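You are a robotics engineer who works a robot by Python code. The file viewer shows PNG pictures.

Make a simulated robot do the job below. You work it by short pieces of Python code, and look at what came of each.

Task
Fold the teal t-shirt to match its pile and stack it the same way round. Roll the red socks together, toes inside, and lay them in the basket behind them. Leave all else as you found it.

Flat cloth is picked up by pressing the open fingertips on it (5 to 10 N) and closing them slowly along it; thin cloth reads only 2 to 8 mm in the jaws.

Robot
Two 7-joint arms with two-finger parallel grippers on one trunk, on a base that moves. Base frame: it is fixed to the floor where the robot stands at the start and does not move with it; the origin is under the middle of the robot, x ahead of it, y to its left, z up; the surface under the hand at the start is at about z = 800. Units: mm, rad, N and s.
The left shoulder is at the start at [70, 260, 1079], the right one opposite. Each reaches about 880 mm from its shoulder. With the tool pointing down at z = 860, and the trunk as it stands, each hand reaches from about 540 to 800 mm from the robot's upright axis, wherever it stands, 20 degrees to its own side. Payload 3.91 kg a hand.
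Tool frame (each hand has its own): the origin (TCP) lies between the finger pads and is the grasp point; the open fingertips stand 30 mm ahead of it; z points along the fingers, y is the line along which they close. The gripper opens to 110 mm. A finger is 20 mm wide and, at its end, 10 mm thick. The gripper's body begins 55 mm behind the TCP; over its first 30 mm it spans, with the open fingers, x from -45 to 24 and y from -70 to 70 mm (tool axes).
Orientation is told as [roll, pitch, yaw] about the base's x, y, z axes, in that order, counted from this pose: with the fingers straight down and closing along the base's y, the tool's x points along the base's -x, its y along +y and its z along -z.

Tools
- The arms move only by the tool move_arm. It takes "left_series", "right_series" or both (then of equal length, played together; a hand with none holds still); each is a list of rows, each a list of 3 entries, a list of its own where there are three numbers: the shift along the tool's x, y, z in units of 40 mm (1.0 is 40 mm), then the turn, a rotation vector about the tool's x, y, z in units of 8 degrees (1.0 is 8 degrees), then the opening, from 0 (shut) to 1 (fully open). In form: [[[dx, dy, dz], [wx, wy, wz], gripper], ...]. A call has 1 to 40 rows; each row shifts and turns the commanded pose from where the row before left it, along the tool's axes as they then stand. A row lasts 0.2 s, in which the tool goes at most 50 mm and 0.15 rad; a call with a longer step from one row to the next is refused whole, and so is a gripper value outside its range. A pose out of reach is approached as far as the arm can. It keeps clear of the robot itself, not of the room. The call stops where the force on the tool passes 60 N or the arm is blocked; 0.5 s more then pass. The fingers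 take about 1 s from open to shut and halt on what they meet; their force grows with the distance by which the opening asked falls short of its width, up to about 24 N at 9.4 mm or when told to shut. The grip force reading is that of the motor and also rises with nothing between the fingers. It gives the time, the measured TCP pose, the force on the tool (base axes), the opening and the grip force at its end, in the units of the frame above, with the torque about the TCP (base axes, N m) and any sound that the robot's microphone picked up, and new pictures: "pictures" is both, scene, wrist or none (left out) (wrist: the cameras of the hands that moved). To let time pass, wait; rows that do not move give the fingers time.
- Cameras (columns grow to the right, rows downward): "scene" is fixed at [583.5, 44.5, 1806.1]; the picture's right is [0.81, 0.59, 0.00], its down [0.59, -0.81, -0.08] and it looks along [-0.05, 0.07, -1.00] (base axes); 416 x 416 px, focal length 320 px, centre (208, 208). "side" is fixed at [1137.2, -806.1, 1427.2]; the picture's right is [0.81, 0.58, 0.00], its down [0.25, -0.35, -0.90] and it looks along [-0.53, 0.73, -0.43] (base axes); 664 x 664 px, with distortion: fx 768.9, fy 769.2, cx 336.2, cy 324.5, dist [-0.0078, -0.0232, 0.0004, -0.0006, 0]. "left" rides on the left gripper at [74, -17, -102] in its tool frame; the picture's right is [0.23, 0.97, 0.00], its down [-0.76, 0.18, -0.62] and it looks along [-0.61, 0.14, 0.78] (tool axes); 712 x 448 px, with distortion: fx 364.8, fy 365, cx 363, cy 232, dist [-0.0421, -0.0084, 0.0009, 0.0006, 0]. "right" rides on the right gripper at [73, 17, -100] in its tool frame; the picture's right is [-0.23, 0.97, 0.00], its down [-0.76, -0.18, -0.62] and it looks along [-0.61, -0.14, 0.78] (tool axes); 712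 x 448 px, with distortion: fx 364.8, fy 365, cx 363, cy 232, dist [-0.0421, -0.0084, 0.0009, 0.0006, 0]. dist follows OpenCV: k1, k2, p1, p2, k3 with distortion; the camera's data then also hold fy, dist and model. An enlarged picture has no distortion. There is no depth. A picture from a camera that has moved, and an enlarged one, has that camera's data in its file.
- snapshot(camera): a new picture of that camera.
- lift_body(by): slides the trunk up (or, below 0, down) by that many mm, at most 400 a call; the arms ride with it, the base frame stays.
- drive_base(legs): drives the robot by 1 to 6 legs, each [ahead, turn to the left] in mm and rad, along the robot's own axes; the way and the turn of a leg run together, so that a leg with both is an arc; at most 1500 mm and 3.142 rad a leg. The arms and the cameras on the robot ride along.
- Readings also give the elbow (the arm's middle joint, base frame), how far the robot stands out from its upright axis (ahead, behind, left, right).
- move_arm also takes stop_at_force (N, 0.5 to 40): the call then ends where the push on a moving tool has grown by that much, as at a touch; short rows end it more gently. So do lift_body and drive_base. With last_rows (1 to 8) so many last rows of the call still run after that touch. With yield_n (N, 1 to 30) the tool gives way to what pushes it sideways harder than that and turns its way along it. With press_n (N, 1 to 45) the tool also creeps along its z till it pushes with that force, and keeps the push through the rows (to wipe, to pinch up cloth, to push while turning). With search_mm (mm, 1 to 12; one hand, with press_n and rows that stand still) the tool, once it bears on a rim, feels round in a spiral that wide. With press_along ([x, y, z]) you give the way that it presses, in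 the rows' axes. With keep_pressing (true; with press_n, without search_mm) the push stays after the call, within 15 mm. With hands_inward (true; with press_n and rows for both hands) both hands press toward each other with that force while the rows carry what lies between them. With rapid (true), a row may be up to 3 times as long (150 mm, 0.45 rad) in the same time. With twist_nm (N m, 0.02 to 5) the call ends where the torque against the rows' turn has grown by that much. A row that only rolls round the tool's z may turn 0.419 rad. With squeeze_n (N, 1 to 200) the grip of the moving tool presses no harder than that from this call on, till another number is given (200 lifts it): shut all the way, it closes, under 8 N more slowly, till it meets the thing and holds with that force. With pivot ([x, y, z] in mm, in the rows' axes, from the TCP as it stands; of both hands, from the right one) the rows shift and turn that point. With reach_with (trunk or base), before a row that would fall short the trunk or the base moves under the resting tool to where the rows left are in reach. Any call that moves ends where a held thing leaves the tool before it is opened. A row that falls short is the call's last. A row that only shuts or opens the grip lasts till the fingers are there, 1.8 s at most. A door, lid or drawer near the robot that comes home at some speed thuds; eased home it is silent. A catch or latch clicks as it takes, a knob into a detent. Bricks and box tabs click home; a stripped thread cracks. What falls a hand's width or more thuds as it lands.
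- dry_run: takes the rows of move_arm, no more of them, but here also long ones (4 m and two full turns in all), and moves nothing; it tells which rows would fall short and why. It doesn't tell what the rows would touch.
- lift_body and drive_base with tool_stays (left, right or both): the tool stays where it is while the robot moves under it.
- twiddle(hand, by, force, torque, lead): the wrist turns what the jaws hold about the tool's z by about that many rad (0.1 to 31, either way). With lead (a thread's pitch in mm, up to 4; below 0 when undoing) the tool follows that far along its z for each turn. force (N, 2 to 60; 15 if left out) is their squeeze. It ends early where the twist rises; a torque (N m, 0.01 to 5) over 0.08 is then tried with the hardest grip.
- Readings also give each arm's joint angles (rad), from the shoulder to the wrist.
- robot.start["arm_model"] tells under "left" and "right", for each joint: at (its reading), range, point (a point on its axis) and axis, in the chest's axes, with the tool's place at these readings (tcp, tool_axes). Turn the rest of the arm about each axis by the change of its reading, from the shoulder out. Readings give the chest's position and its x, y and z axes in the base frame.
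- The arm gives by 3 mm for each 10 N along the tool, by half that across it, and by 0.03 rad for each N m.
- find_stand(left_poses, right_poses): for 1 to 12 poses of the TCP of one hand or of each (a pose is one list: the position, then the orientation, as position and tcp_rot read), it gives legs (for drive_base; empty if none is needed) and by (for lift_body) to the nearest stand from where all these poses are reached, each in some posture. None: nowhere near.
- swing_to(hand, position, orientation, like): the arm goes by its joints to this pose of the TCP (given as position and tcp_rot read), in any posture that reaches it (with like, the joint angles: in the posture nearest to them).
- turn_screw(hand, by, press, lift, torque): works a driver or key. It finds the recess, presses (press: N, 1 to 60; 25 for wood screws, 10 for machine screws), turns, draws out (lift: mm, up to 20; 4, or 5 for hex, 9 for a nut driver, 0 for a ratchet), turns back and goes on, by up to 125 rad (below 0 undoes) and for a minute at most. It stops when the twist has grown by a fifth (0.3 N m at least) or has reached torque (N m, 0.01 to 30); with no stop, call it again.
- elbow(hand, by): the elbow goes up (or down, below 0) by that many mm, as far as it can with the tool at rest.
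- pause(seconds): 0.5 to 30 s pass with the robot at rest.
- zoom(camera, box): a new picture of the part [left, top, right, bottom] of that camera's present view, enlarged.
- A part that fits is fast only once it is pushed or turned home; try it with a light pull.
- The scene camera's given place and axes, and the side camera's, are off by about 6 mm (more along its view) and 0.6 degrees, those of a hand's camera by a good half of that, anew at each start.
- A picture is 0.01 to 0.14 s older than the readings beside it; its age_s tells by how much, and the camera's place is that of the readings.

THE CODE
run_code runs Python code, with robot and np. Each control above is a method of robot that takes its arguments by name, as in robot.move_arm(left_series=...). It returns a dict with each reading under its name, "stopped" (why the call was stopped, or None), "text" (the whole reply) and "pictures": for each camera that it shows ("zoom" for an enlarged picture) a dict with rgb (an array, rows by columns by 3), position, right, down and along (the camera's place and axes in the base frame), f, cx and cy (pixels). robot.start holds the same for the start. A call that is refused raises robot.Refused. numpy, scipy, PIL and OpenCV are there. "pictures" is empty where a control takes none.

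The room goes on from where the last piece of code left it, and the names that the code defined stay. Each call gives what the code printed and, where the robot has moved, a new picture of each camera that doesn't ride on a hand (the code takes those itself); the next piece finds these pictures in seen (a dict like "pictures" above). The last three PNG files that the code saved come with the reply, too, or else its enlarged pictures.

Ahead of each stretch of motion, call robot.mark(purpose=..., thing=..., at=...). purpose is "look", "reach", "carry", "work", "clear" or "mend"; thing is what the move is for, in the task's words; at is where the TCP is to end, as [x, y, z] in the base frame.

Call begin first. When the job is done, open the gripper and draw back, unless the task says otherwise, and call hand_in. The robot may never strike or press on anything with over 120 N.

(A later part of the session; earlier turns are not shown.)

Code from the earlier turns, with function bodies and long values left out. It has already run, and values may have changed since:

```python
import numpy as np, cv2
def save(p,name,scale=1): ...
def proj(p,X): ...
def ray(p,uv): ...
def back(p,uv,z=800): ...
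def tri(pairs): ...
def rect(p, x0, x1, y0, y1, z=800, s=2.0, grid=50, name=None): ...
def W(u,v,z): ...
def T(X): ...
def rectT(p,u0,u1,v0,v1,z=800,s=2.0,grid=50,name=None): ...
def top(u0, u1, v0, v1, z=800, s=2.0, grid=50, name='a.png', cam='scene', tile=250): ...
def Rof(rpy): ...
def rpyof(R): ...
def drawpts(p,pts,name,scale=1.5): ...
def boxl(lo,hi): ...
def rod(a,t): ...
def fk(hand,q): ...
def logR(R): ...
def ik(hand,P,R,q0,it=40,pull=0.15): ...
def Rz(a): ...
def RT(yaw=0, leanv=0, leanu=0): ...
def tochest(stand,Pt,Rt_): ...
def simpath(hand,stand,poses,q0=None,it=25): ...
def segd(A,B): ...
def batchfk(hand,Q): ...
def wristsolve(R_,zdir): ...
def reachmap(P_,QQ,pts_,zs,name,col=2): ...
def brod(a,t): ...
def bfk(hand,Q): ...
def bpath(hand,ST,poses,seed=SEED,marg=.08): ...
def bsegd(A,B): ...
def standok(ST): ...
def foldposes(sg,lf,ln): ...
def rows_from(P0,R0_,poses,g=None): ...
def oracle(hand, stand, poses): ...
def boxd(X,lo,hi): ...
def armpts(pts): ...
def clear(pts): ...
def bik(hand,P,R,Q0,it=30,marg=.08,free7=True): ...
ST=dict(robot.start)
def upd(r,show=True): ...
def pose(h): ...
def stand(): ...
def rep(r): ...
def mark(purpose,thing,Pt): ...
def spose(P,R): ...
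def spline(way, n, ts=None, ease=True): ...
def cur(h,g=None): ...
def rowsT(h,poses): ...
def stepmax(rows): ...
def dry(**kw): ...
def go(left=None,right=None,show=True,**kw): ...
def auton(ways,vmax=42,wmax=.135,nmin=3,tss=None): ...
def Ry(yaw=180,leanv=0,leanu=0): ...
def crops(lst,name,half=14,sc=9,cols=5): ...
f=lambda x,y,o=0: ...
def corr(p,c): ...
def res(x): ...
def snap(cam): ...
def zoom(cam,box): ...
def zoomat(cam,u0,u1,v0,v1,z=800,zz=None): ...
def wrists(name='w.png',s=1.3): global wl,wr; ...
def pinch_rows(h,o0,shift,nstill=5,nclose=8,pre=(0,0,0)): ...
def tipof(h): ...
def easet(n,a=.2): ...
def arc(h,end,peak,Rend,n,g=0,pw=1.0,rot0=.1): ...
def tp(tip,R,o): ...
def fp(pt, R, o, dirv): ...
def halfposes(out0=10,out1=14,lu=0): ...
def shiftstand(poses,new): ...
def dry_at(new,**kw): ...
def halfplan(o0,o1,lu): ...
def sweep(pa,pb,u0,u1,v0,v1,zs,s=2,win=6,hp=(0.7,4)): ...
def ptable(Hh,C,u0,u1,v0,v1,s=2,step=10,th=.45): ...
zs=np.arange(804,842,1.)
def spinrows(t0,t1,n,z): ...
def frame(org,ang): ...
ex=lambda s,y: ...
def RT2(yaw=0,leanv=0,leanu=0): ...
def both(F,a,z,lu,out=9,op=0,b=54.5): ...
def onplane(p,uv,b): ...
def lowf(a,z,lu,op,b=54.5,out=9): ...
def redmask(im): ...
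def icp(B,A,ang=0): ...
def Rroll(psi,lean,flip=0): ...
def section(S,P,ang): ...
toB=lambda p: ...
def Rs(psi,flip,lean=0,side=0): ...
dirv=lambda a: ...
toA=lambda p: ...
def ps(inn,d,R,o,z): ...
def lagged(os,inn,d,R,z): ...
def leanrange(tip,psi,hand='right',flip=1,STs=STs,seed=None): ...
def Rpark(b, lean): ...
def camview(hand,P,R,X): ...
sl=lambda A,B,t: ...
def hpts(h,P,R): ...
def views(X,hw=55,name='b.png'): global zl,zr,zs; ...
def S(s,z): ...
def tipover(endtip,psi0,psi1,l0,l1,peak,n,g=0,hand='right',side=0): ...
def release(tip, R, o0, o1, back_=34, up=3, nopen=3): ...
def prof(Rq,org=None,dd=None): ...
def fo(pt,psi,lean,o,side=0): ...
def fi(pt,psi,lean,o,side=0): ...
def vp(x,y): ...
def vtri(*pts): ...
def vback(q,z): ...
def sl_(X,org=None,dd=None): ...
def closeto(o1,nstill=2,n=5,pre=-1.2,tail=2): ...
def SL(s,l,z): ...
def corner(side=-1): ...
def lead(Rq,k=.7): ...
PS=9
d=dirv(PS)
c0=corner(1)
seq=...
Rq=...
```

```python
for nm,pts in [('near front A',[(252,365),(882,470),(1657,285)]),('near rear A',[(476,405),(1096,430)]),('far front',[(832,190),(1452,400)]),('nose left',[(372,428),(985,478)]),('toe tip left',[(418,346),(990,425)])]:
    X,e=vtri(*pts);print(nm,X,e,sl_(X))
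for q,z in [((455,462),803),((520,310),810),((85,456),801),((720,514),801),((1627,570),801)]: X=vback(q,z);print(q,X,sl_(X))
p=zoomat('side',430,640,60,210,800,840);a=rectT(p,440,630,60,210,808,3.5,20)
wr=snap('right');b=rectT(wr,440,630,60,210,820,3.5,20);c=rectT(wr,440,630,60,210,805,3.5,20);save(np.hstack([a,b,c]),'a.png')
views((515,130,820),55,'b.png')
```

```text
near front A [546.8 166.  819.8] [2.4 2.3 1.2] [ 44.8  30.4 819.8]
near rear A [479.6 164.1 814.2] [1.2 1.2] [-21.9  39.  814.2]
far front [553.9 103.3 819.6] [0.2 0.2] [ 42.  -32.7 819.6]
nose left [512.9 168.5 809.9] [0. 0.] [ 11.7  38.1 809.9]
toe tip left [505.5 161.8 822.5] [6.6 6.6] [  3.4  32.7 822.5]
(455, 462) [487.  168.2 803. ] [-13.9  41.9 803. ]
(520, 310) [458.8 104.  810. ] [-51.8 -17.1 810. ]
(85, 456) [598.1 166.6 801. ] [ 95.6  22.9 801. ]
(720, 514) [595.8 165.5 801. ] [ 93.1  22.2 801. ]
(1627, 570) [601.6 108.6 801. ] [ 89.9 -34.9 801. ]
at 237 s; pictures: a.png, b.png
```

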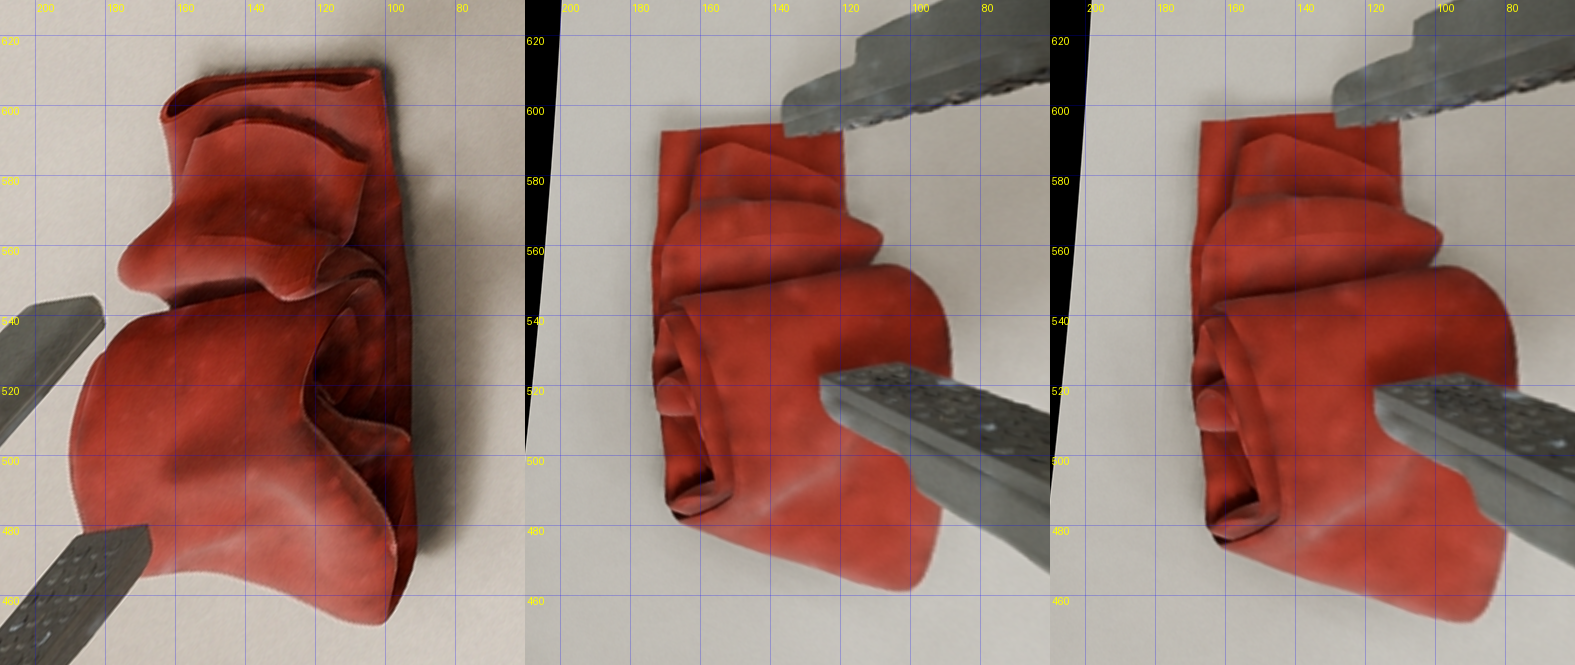

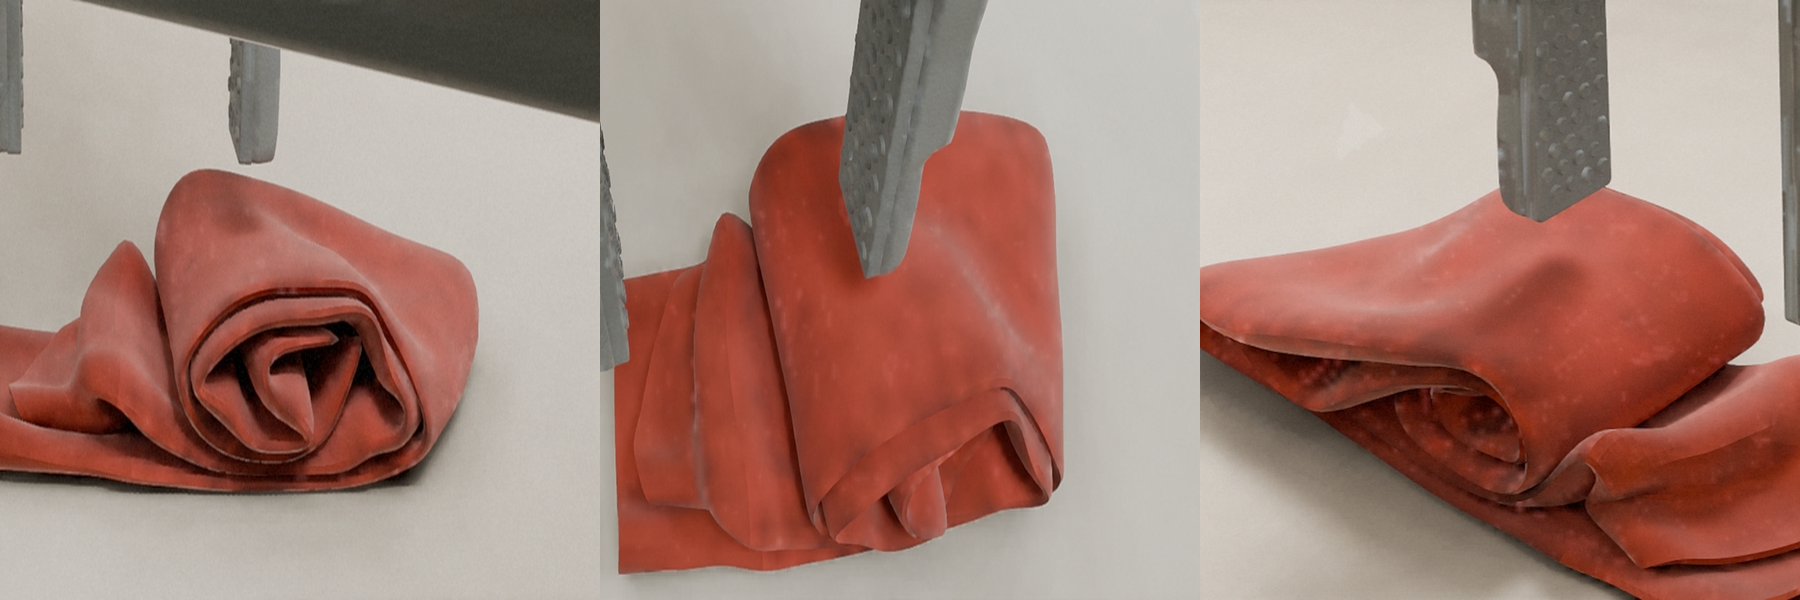

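```python
N0=np.array([549,135,0.]);PS=6;d=dirv(PS)
def two(si,zi,so,zo,psi=None,lat=0):
    # pose from the inner corners of the front and the rear finger
    o=float(np.hypot(si-so,zi-zo));l=np.degrees(np.arctan2(zo-zi,si-so))
    return fi(SL(si,lat,zi),PS if psi is None else psi,l,o)
print(sl_(corner(-1)),sl_(corner(1)))
Rq=[two(*x) for x in [(30,852,-28,851),(16,850,-47,849),(6,845,-61,843),(2,835,-65,832),(1,826,-62,823),(0,819,-56,817),(0,814,-49,813),(0,811,-43,811.5),(-1,810,-37,811.5),(-2,810,-32,811.5),(-2,810,-32,811.5)]]
Rq=lead(Rq,.5);print(stepmax(rowsT('right',Rq)))
mark('reach','red socks: the roll',Rq[-1][0])
go(right=Rq);views((527,133,822),52)
```

```text
[-1.62e+01  1.00e-01  8.50e+02] [ 38.5   2.9 852.1]
(np.float64(16.6), np.float64(0.055))
t 239.3 stopped None stand [  25.2   69.8   40.2 1163.2]
  left [508.6 440.9 927. ] z [-0.14 -0.39 -0.91] x [ 0.31  0.86 -0.41] open 109.9 grip 0.0 F [ 1.1  0.2 -0.2] q [ 1.75 -0.34 -2.54  0.59 -0.83  1.33  0.23]
  right [533.2 133.3 841.5] z [-0.05 -0.   -1.  ] x [-0.1   0.99  0.  ] open 30.4 grip 0.4 F [-0.7  0.1  2.4] q [ 1.79  0.72 -2.15  2.12 -1.1  -0.03 -1.21]
  * right joints allow a turn about the tool's z of [4.189, -1.745]
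  * stops so far 1
at 240 s; pictures: scene, side, b.png
```

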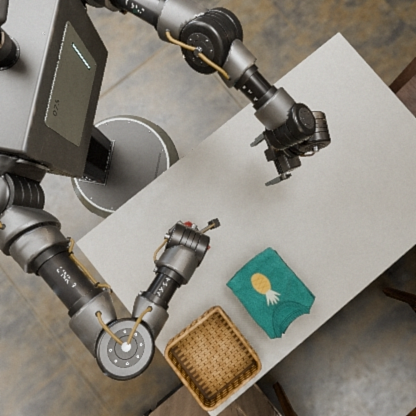

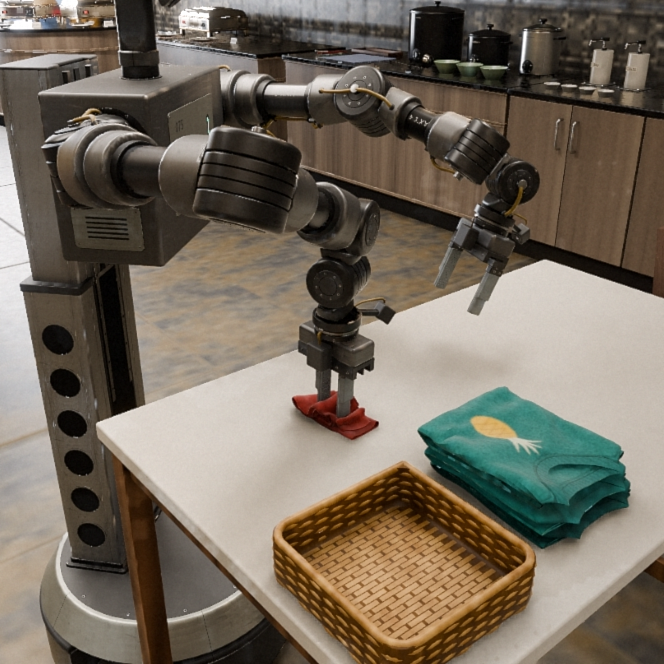

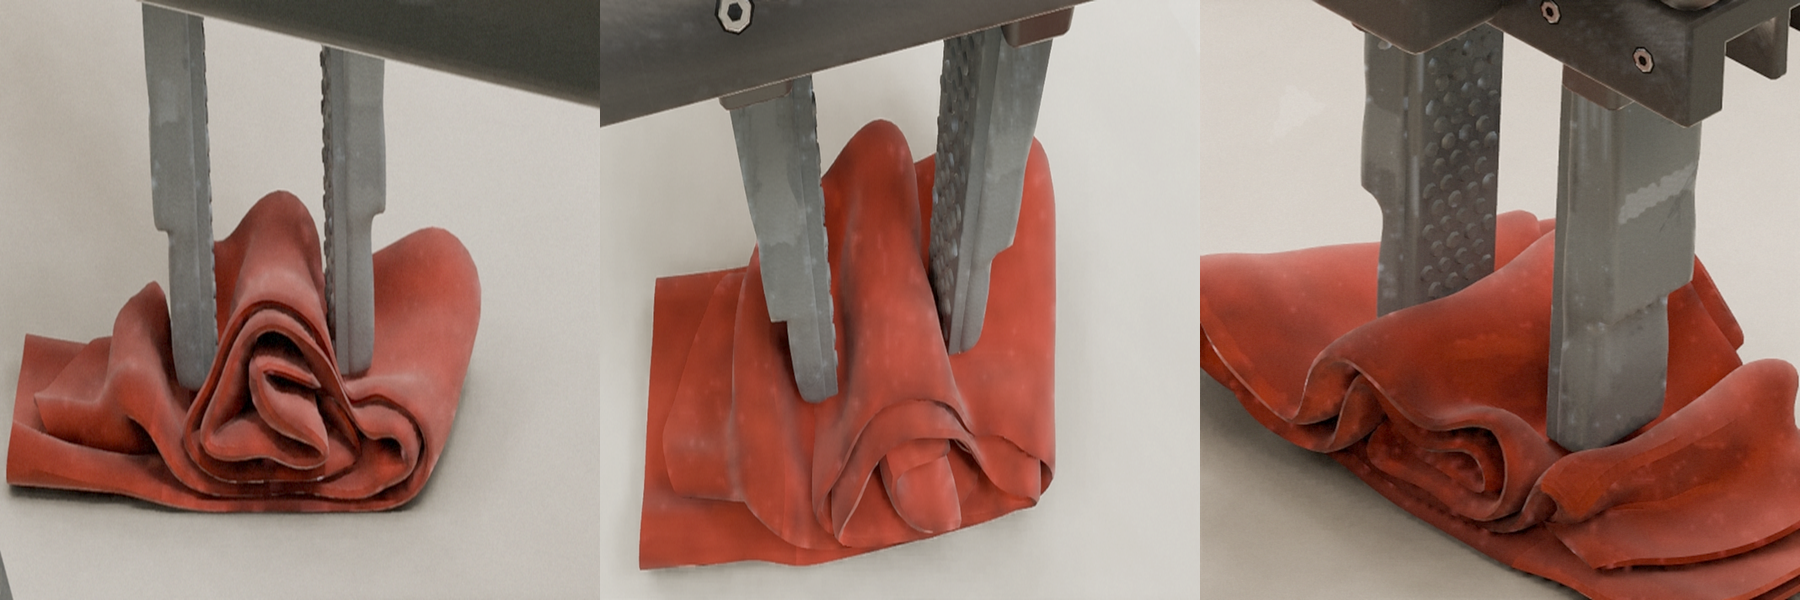

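```python
Rq=[two(*x) for x in [(-3,809.5,-29,811.5),(-5,809.5,-26.5,811.5),(-6.5,809.5,-23.5,811.3),(-7,809.5,-22.5,811.3)]]
go(right=lead(Rq,.5));views((530,133,822),48)
```

```text
t 243.6 stopped None stand [  25.3   69.8   40.2 1163.1]
  left [508.7 441.  926.9] z [-0.14 -0.39 -0.91] x [ 0.31  0.86 -0.41] open 109.9 grip 0.0 F [ 0.9  0.3 -0.1] q [ 1.75 -0.34 -2.54  0.59 -0.84  1.33  0.23]
  right [537.  133.8 840.7] z [-0.11 -0.01 -0.99] x [-0.1   0.99  0.  ] open 16.5 grip 2.1 F [ 0.  -0.5  2.9] q [ 1.78  0.73 -2.14  2.07 -1.09  0.05 -1.26]
  * right joints allow a turn about the tool's z of [4.189, -1.745]
  * stops so far 1
at 244 s; pictures: scene, side, b.png
```

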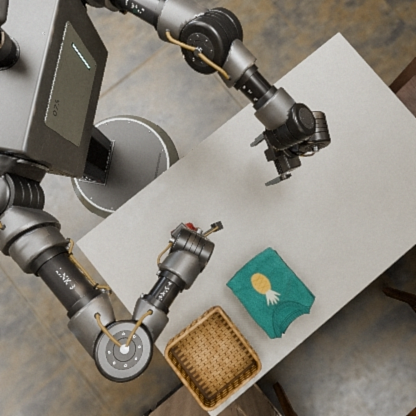

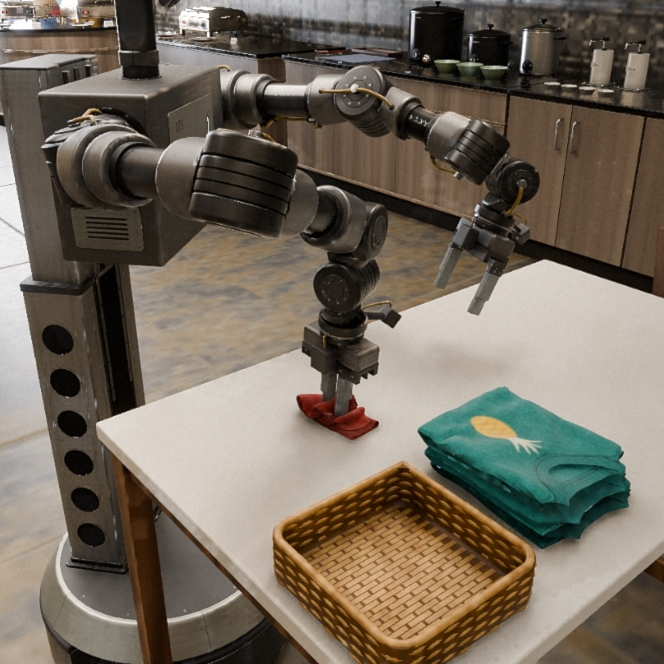

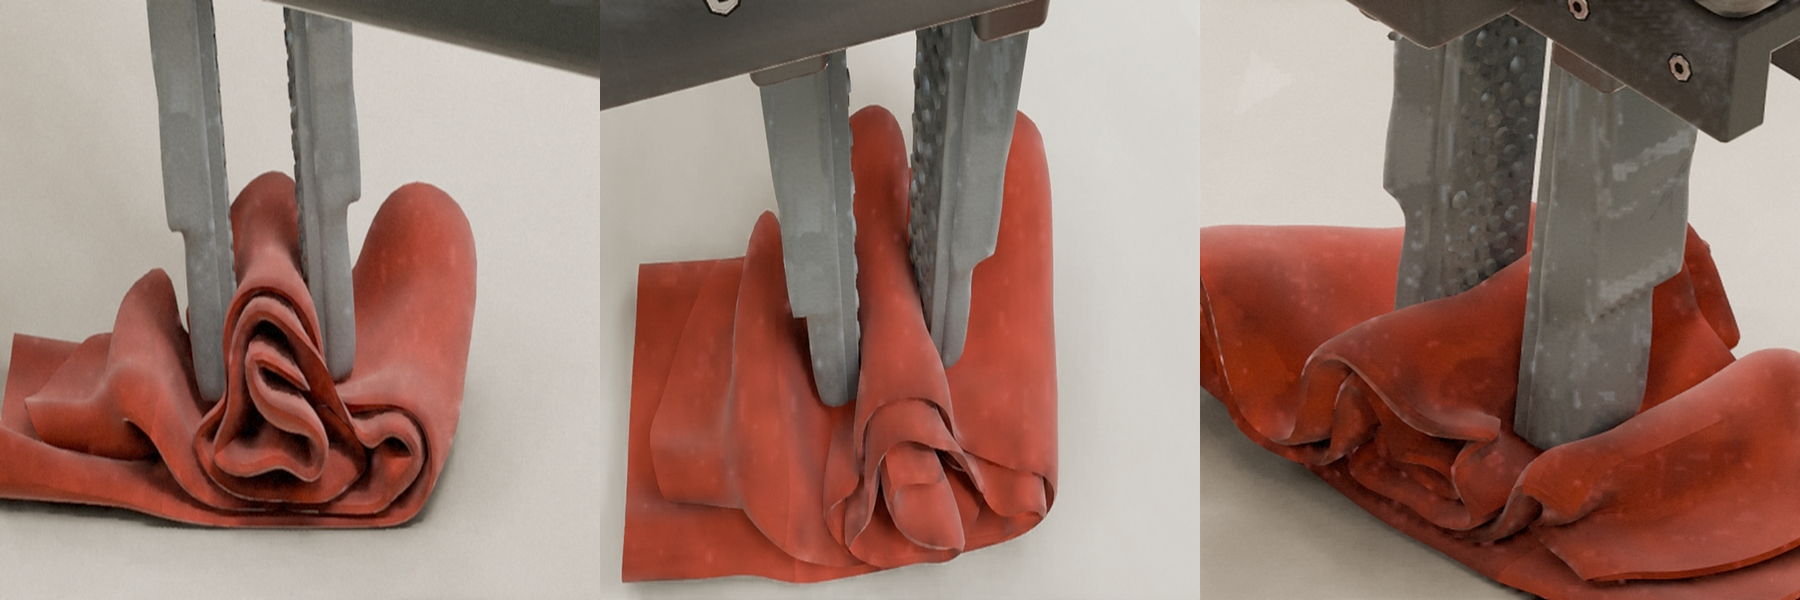

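```python
t0=tipof('right');print(np.round(t0,1))
seq=[(0,814,10),(-2,821,15),(-6,828,21),(-11,833,27),(-16,835,33),(-19,835,39),(-19,833,45),(-17,830.5,50),(-15,828,54),(-14,827,56)]
Rq=[tp(np.array([t0[0]+ds*d[0],t0[1]+ds*d[1],z]),Rs(6,1,l),15) for ds,z,l in seq]
print(stepmax(rowsT('right',Rq)))
mark('work','red socks: roll on',Rq[-1][0])
if 'every row' in dry(right=Rq)['text']:
    go(right=Rq);views((522,132,825),52)
```

```text
[533.6 133.4 810.9]
(np.float64(6.5), np.float64(0.105))
dry: every row is in reach
t 246.8 stopped None stand [  25.2   69.8   40.2 1163.1]
  left [509.  441.  926.8] z [-0.14 -0.39 -0.91] x [ 0.31  0.86 -0.41] open 109.9 grip 0.0 F [ 1.1  0.1 -0.2] q [ 1.75 -0.34 -2.54  0.59 -0.83  1.33  0.23]
  right [545.3 134.9 842.7] z [-0.83 -0.09 -0.56] x [-0.11  0.99 -0.  ] open 14.9 grip 1.1 F [ 0.  -0.1  0. ] q [ 1.63  0.55 -2.33  1.32 -1.18  1.17 -1.94]
  * right joints allow a turn about the tool's z of [5.061, -1.222]
  * stops so far 1
at 247 s; pictures: scene, side, b.png
```

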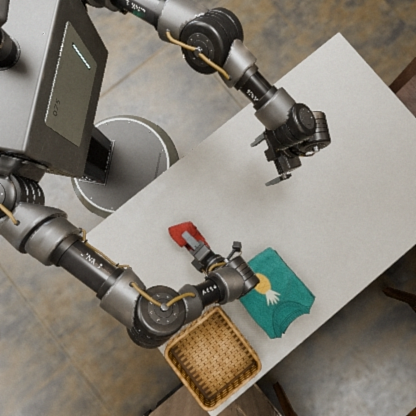

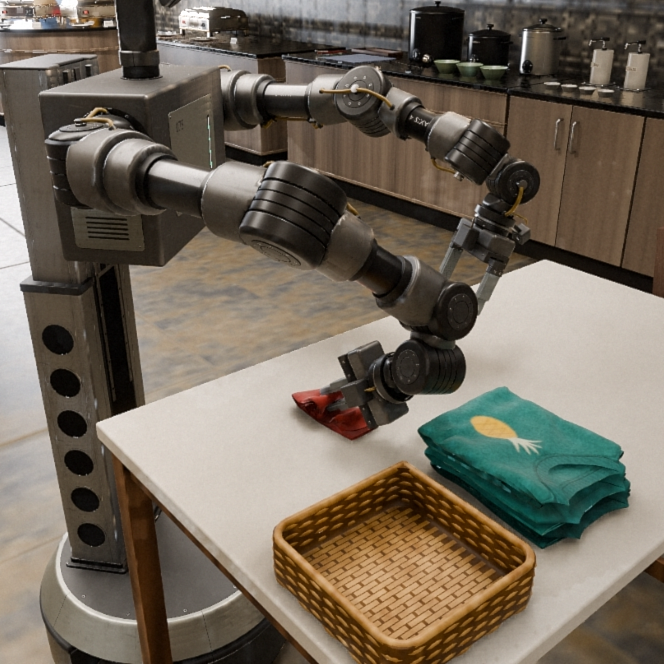

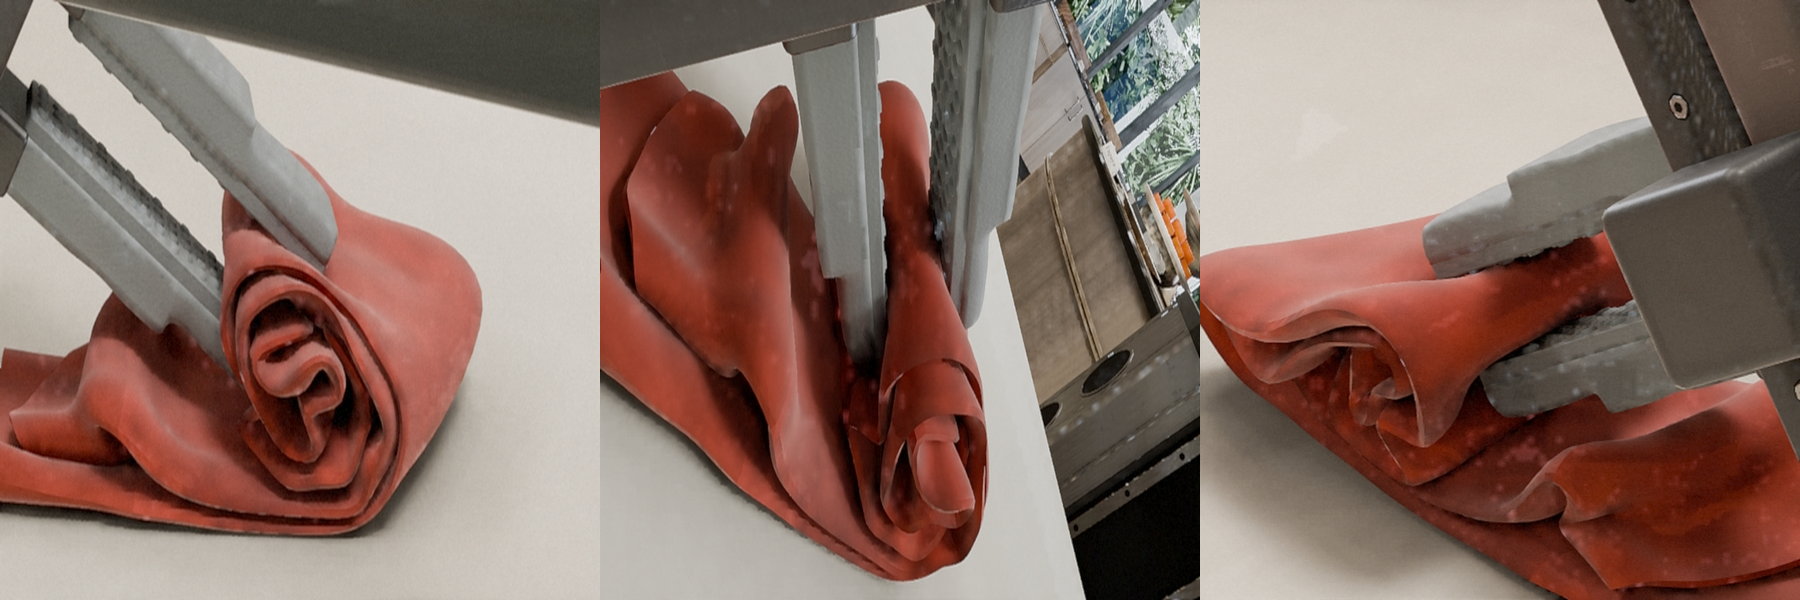

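```python
N0=np.array([516.2,131.7,0.])
Rq=lead([fo(S(s,z),PS,l,o) for s,z,l,o in [(-1,836,55,21),(1,838,50,23),(5,838,43,25),(10,837,35,27),(15,834.5,27,29),(20,831.5,19,31),(25,828.5,11,33),(28,826,4,35),(27,833,0,38),(24,846,-3,42)]],.4)
print(stepmax(rowsT('right',Rq)))
go(right=Rq);views((530,132,820),58)
```

```text
(np.float64(14.3), np.float64(0.14))
t 249.3 stopped None stand [  25.3   69.8   40.2 1161.6]
  left [509.2 440.8 926.6] z [-0.14 -0.39 -0.91] x [ 0.31  0.86 -0.41] open 109.9 grip 0.1 F [1.  0.  0.1] q [ 1.75 -0.34 -2.54  0.6  -0.84  1.33  0.23]
  right [560.2 135.7 877.1] z [ 0.06  0.01 -1.  ] x [-0.11  0.99  0.  ] open 43.2 grip 0.0 F [ 0.4  0.2 -0.3] q [ 1.89  0.72 -2.14  2.15 -1.17 -0.04 -1.19]
  * right joints allow a turn about the tool's z of [4.189, -1.745]
  * stops so far 1
at 249 s; pictures: scene, side, b.png
```

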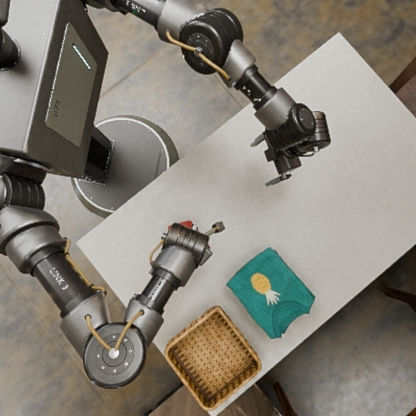

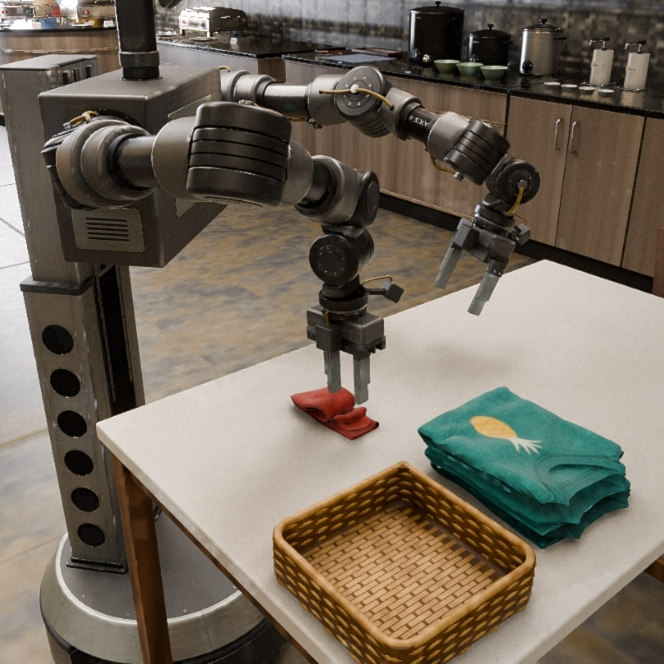

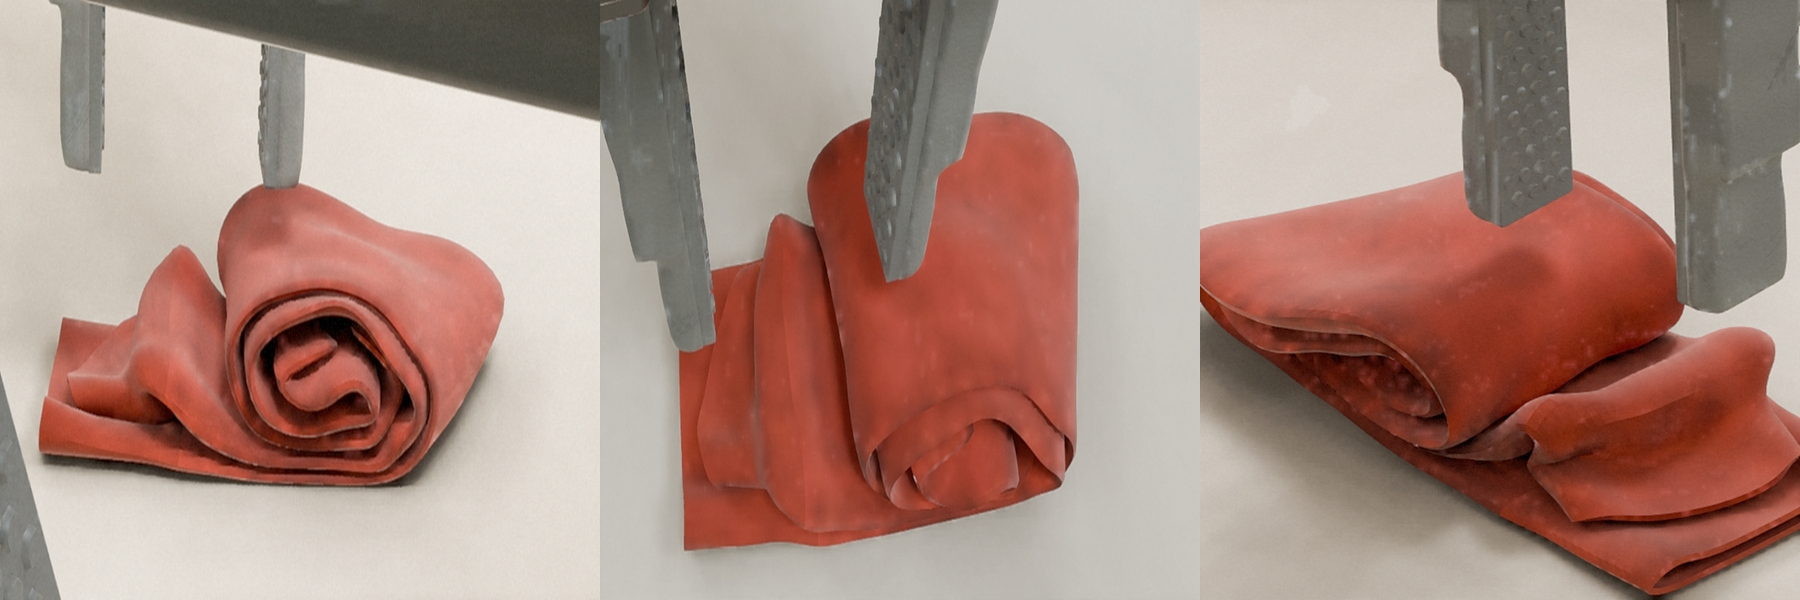

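```python
wr=snap('right');b=rectT(wr,450,630,70,200,820,4,10);c=rectT(wr,450,630,70,200,806,4,10)
p=zoomat('side',430,640,60,210,800,840);a=rectT(p,450,630,70,200,812,4,10);save(np.hstack([a,b,c]),'a.png')
Hh,C=sweep(zr,zs,520,610,100,180,np.arange(800,845,1.),s=2,win=3);ptable(Hh,C,520,610,100,180,th=.35)
for nm,pts in [('near front A',[(225,345),(862,460),(1683,300)]),('near rear A',[(433,420),(1076,445)]),('far front',[(808,180),(1448,415)])]:
    X,e=vtri(*pts);print(nm,X,e)
```

```text
175  165  155  145  135  125  115  105
 605    .    .    .    .  807  810  835  843
 595    .    .  805  806  806  829  801  833
 585    .  828  830  804  804  813  813  844
 575    .    .  838  816  816  817  811  803
 565  800  801  818  814  815  825  824  842
 555  810  834  810  808  809  844  833  804
 545  824    .  810  811  811  838  832  844
 535  800  819  844  831  821  820  803  843
 525  820  819  833  827  804  800  830  825
near front A [549.  160.9 820. ] [2.2 2.6 1.7]
near rear A [489.1 165.8 812.2] [3.1 3.1]
far front [552.5 100.  818.6] [0. 0.]
at 249 s; pictures: a.png
```

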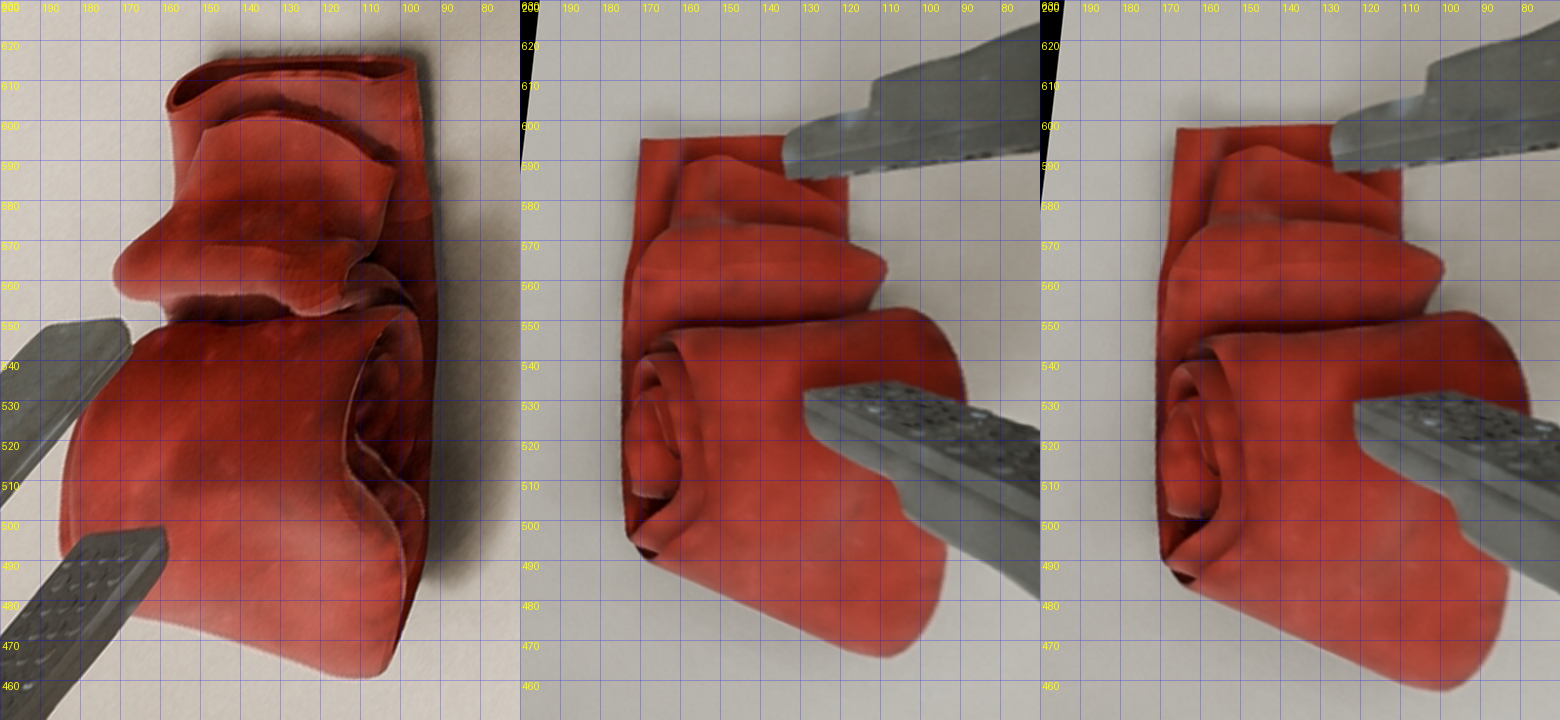

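```python
N0=np.array([549.5,134,0.]);PS=3;d=dirv(PS)
print(sl_(corner(-1)),sl_(corner(1)))
Rq=[two(*x) for x in [(25,850,-31,848),(14,850,-56,848),(6,846,-76,845),(2,836,-83,835),(0.5,825,-84,824),(0,814,-83,813),(0,806.5,-79,807),(0,805.3,-71,807),(0,805.3,-63,807.5)]]
mark('reach','red socks: the roll',Rq[-1][0])
go(right=lead(Rq,.5),show=False);views((520,132,822),56,'a.png');print(T(ST['right_wrist_force']))
seq=[(0,805.8,7,58),(0,806.8,13,53),(0,808,19,48),(0,809,25,43),(0,810,31,38),(0,811,36,33),(-1,813,40,29)]
Rq=lead([fi(S(s,z),PS,l,o) for s,z,l,o in seq],.5);print(stepmax(rowsT('right',Rq)))
mark('work','red socks: roll on',Rq[-1][0])
if 'every row' in dry(right=Rq)['text']:
    go(right=Rq);views((535,133,828),56)
```

```text
[ -9.1   0.  845.9] [ 34.    2.4 848.4]
[-0.89745834 -0.12070013  3.8       ]
(np.float64(7.0), np.float64(0.105))
dry: every row is in reach
t 253.3 stopped None stand [  25.2   69.8   40.2 1162.6]
  left [509.  441.2 926.7] z [-0.14 -0.39 -0.91] x [ 0.31  0.86 -0.41] open 109.9 grip 0.0 F [0.9 0.2 0.2] q [ 1.75 -0.34 -2.54  0.6  -0.84  1.33  0.23]
  right [557.5 135.  844.7] z [-0.65 -0.03 -0.76] x [-0.05  1.    0.  ] open 28.7 grip 0.2 F [-0.1 -0.3  0.4] q [ 1.69  0.7  -2.18  1.55 -1.11  0.8  -1.68]
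  * right joints allow a turn about the tool's z of [4.712, -1.396]
  * stops so far 1
at 253 s; pictures: scene, side, a.png, b.png
```

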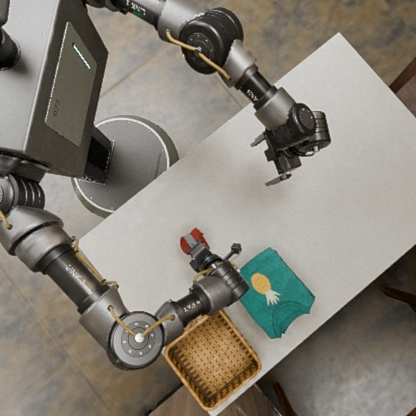

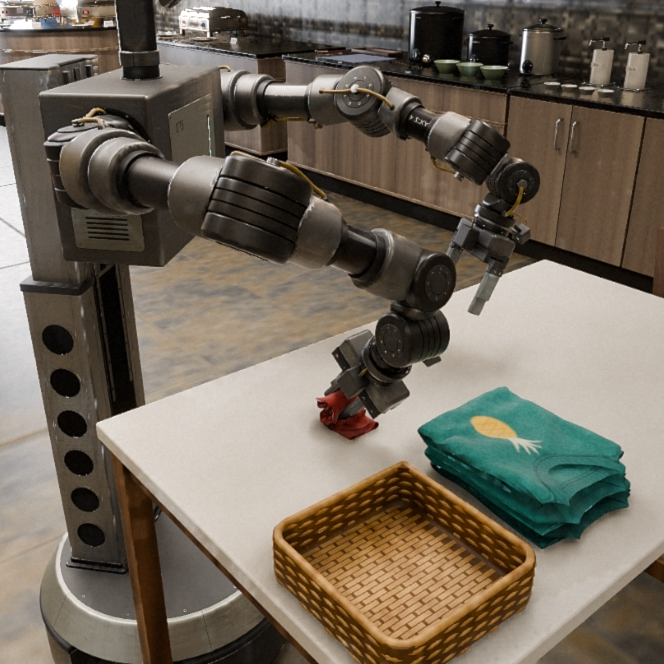

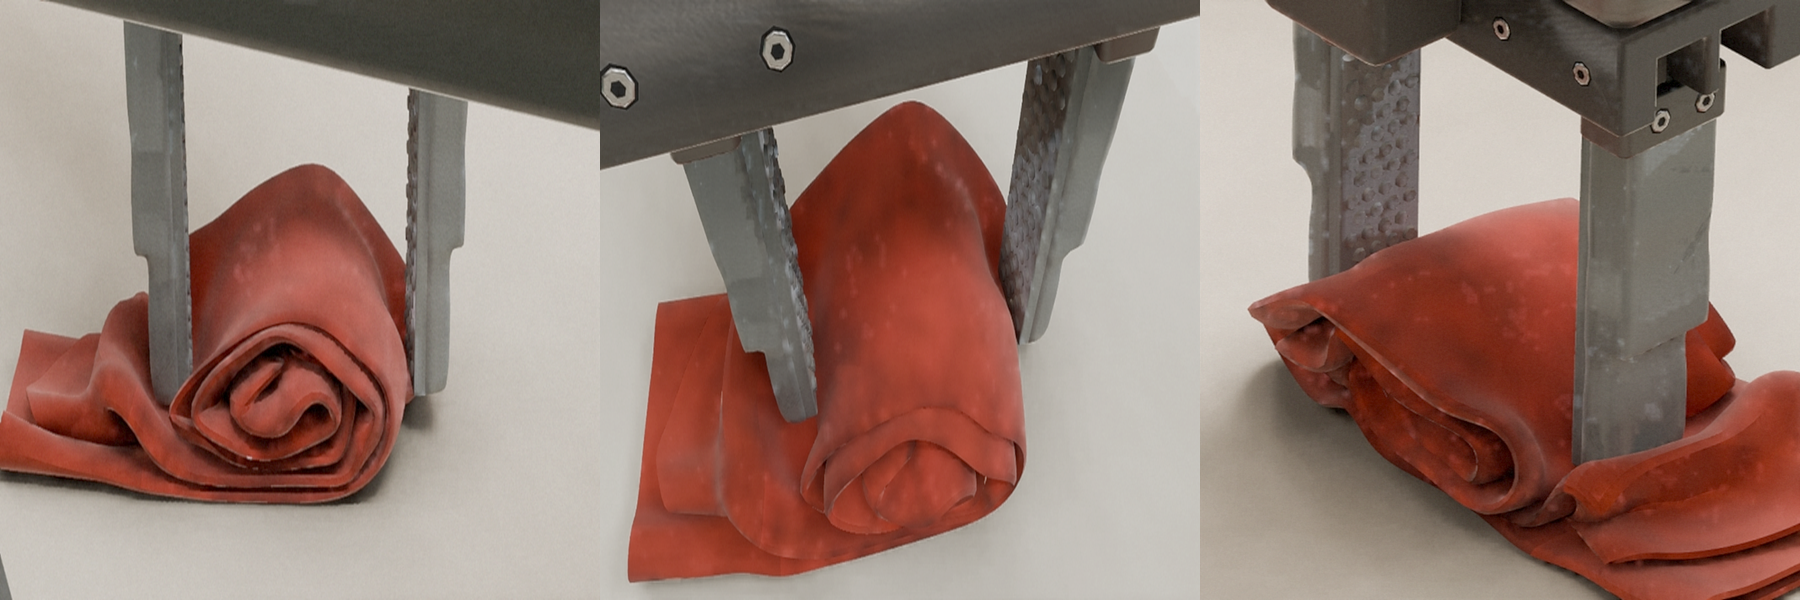

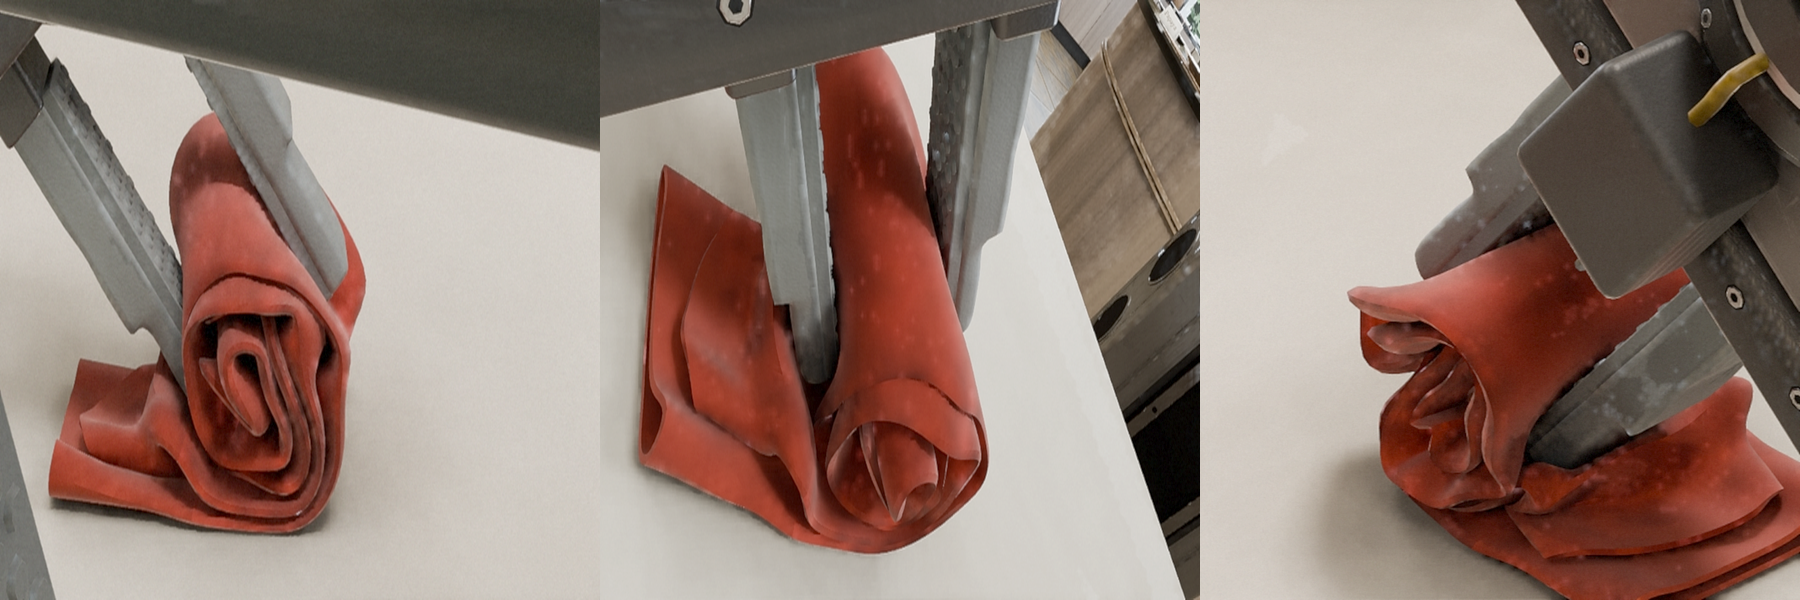

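```python
Rq=[fi(S(s,z),PS,l,o) for s,z,l,o in [(0,816,43,25),(3,819,46,23),(7,820,48,23),(11,819.5,50,23)]]
Rq+=lead([fo(S(s,z),PS,l,o) for s,z,l,o in [(-3,840,50,26),(0,843,47,29),(5,844,42,32),(11,843,35,36),(17,841,28,40),(23,838,21,44),(28,834,14,47),(31,829,7,49),(31,827,2,50),(30,835,0,53),(27,849,-2,58)]],.4)
print(stepmax(rowsT('right',Rq)))
if 'every row' in dry(right=Rq)['text']:
    go(right=Rq);views((565,134,820),58)
```

```text
(np.float64(15.1), np.float64(0.122))
dry: every row is in reach
t 256.7 stopped None stand [  25.3   69.8   40.2 1162.7]
  left [508.5 440.8 927.1] z [-0.14 -0.39 -0.91] x [ 0.31  0.86 -0.41] open 109.9 grip 0.0 F [ 1.2  0.4 -0.1] q [ 1.75 -0.34 -2.54  0.59 -0.84  1.33  0.23]
  right [603.  135.9 880.6] z [ 0.04  0.   -1.  ] x [-0.05  1.    0.  ] open 57.8 grip 0.1 F [ 0.3  0.1 -0.4] q [ 1.92  0.74 -2.19  1.99 -1.13  0.04 -1.31]
  * right joints allow a turn about the tool's z of [4.363, -1.745]
  * stops so far 1
at 257 s; pictures: scene, side, b.png
```

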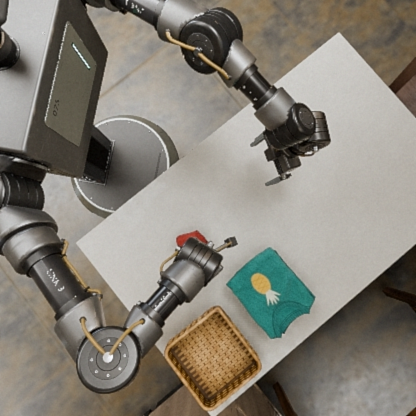

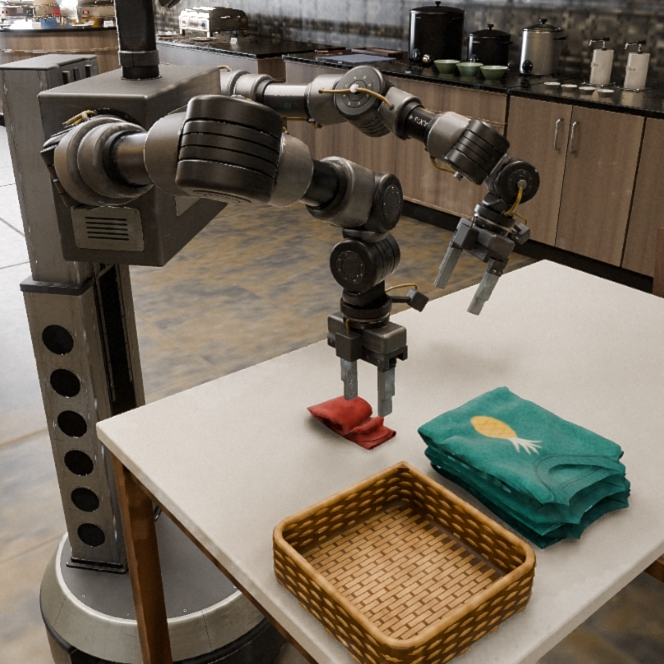

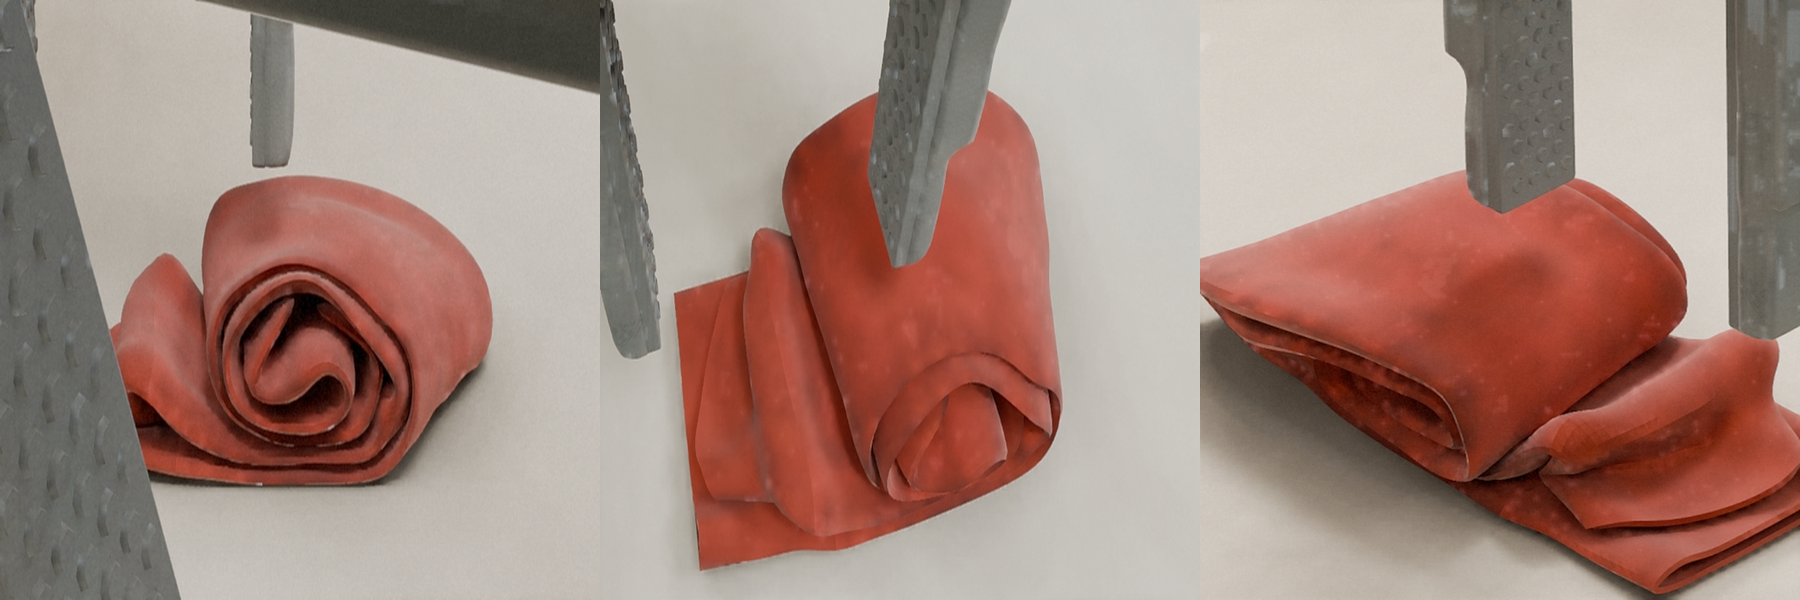

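```python
wr=snap('right');b=rectT(wr,480,660,70,200,820,4,10);c=rectT(wr,480,660,70,200,806,4,10)
p=zoomat('side',460,670,60,210,800,840);a=rectT(p,480,660,70,200,812,4,10);save(np.hstack([a,b,c]),'a.png')
for nm,pts in [('near front A',[(208,335),(872,450),(1687,295)]),('near rear A',[(418,400),(1062,410)]),('far front',[(783,180),(1467,445)])]:
    X,e=vtri(*pts);print(nm,X,e)
Hh,C=sweep(zr,zs,570,640,100,180,np.arange(800,835,1.),s=2,win=3);ptable(Hh,C,570,640,100,180,th=.35)
```

```text
near front A [584.9 162.2 822.3] [2.5 3.7 2.3]
near rear A [527.5 164.1 815. ] [2.5 2.5]
far front [593.6  99.  816.9] [0.7 0.7]
      175  165  155  145  135  125  115  105
 635    .    .    .  832  815  807  816  819
 625    .  823    .  804  827  821  832  806
 615    .  827  832  806  805  813  825    .
 605  800  802  823  814  813  814  823  809
 595  820  817  812  813  811  813  812  802
 585    .    .  809  809  809  824  811  823
 575  801  801    .  831  831  805  830  830
at 257 s; pictures: a.png
```

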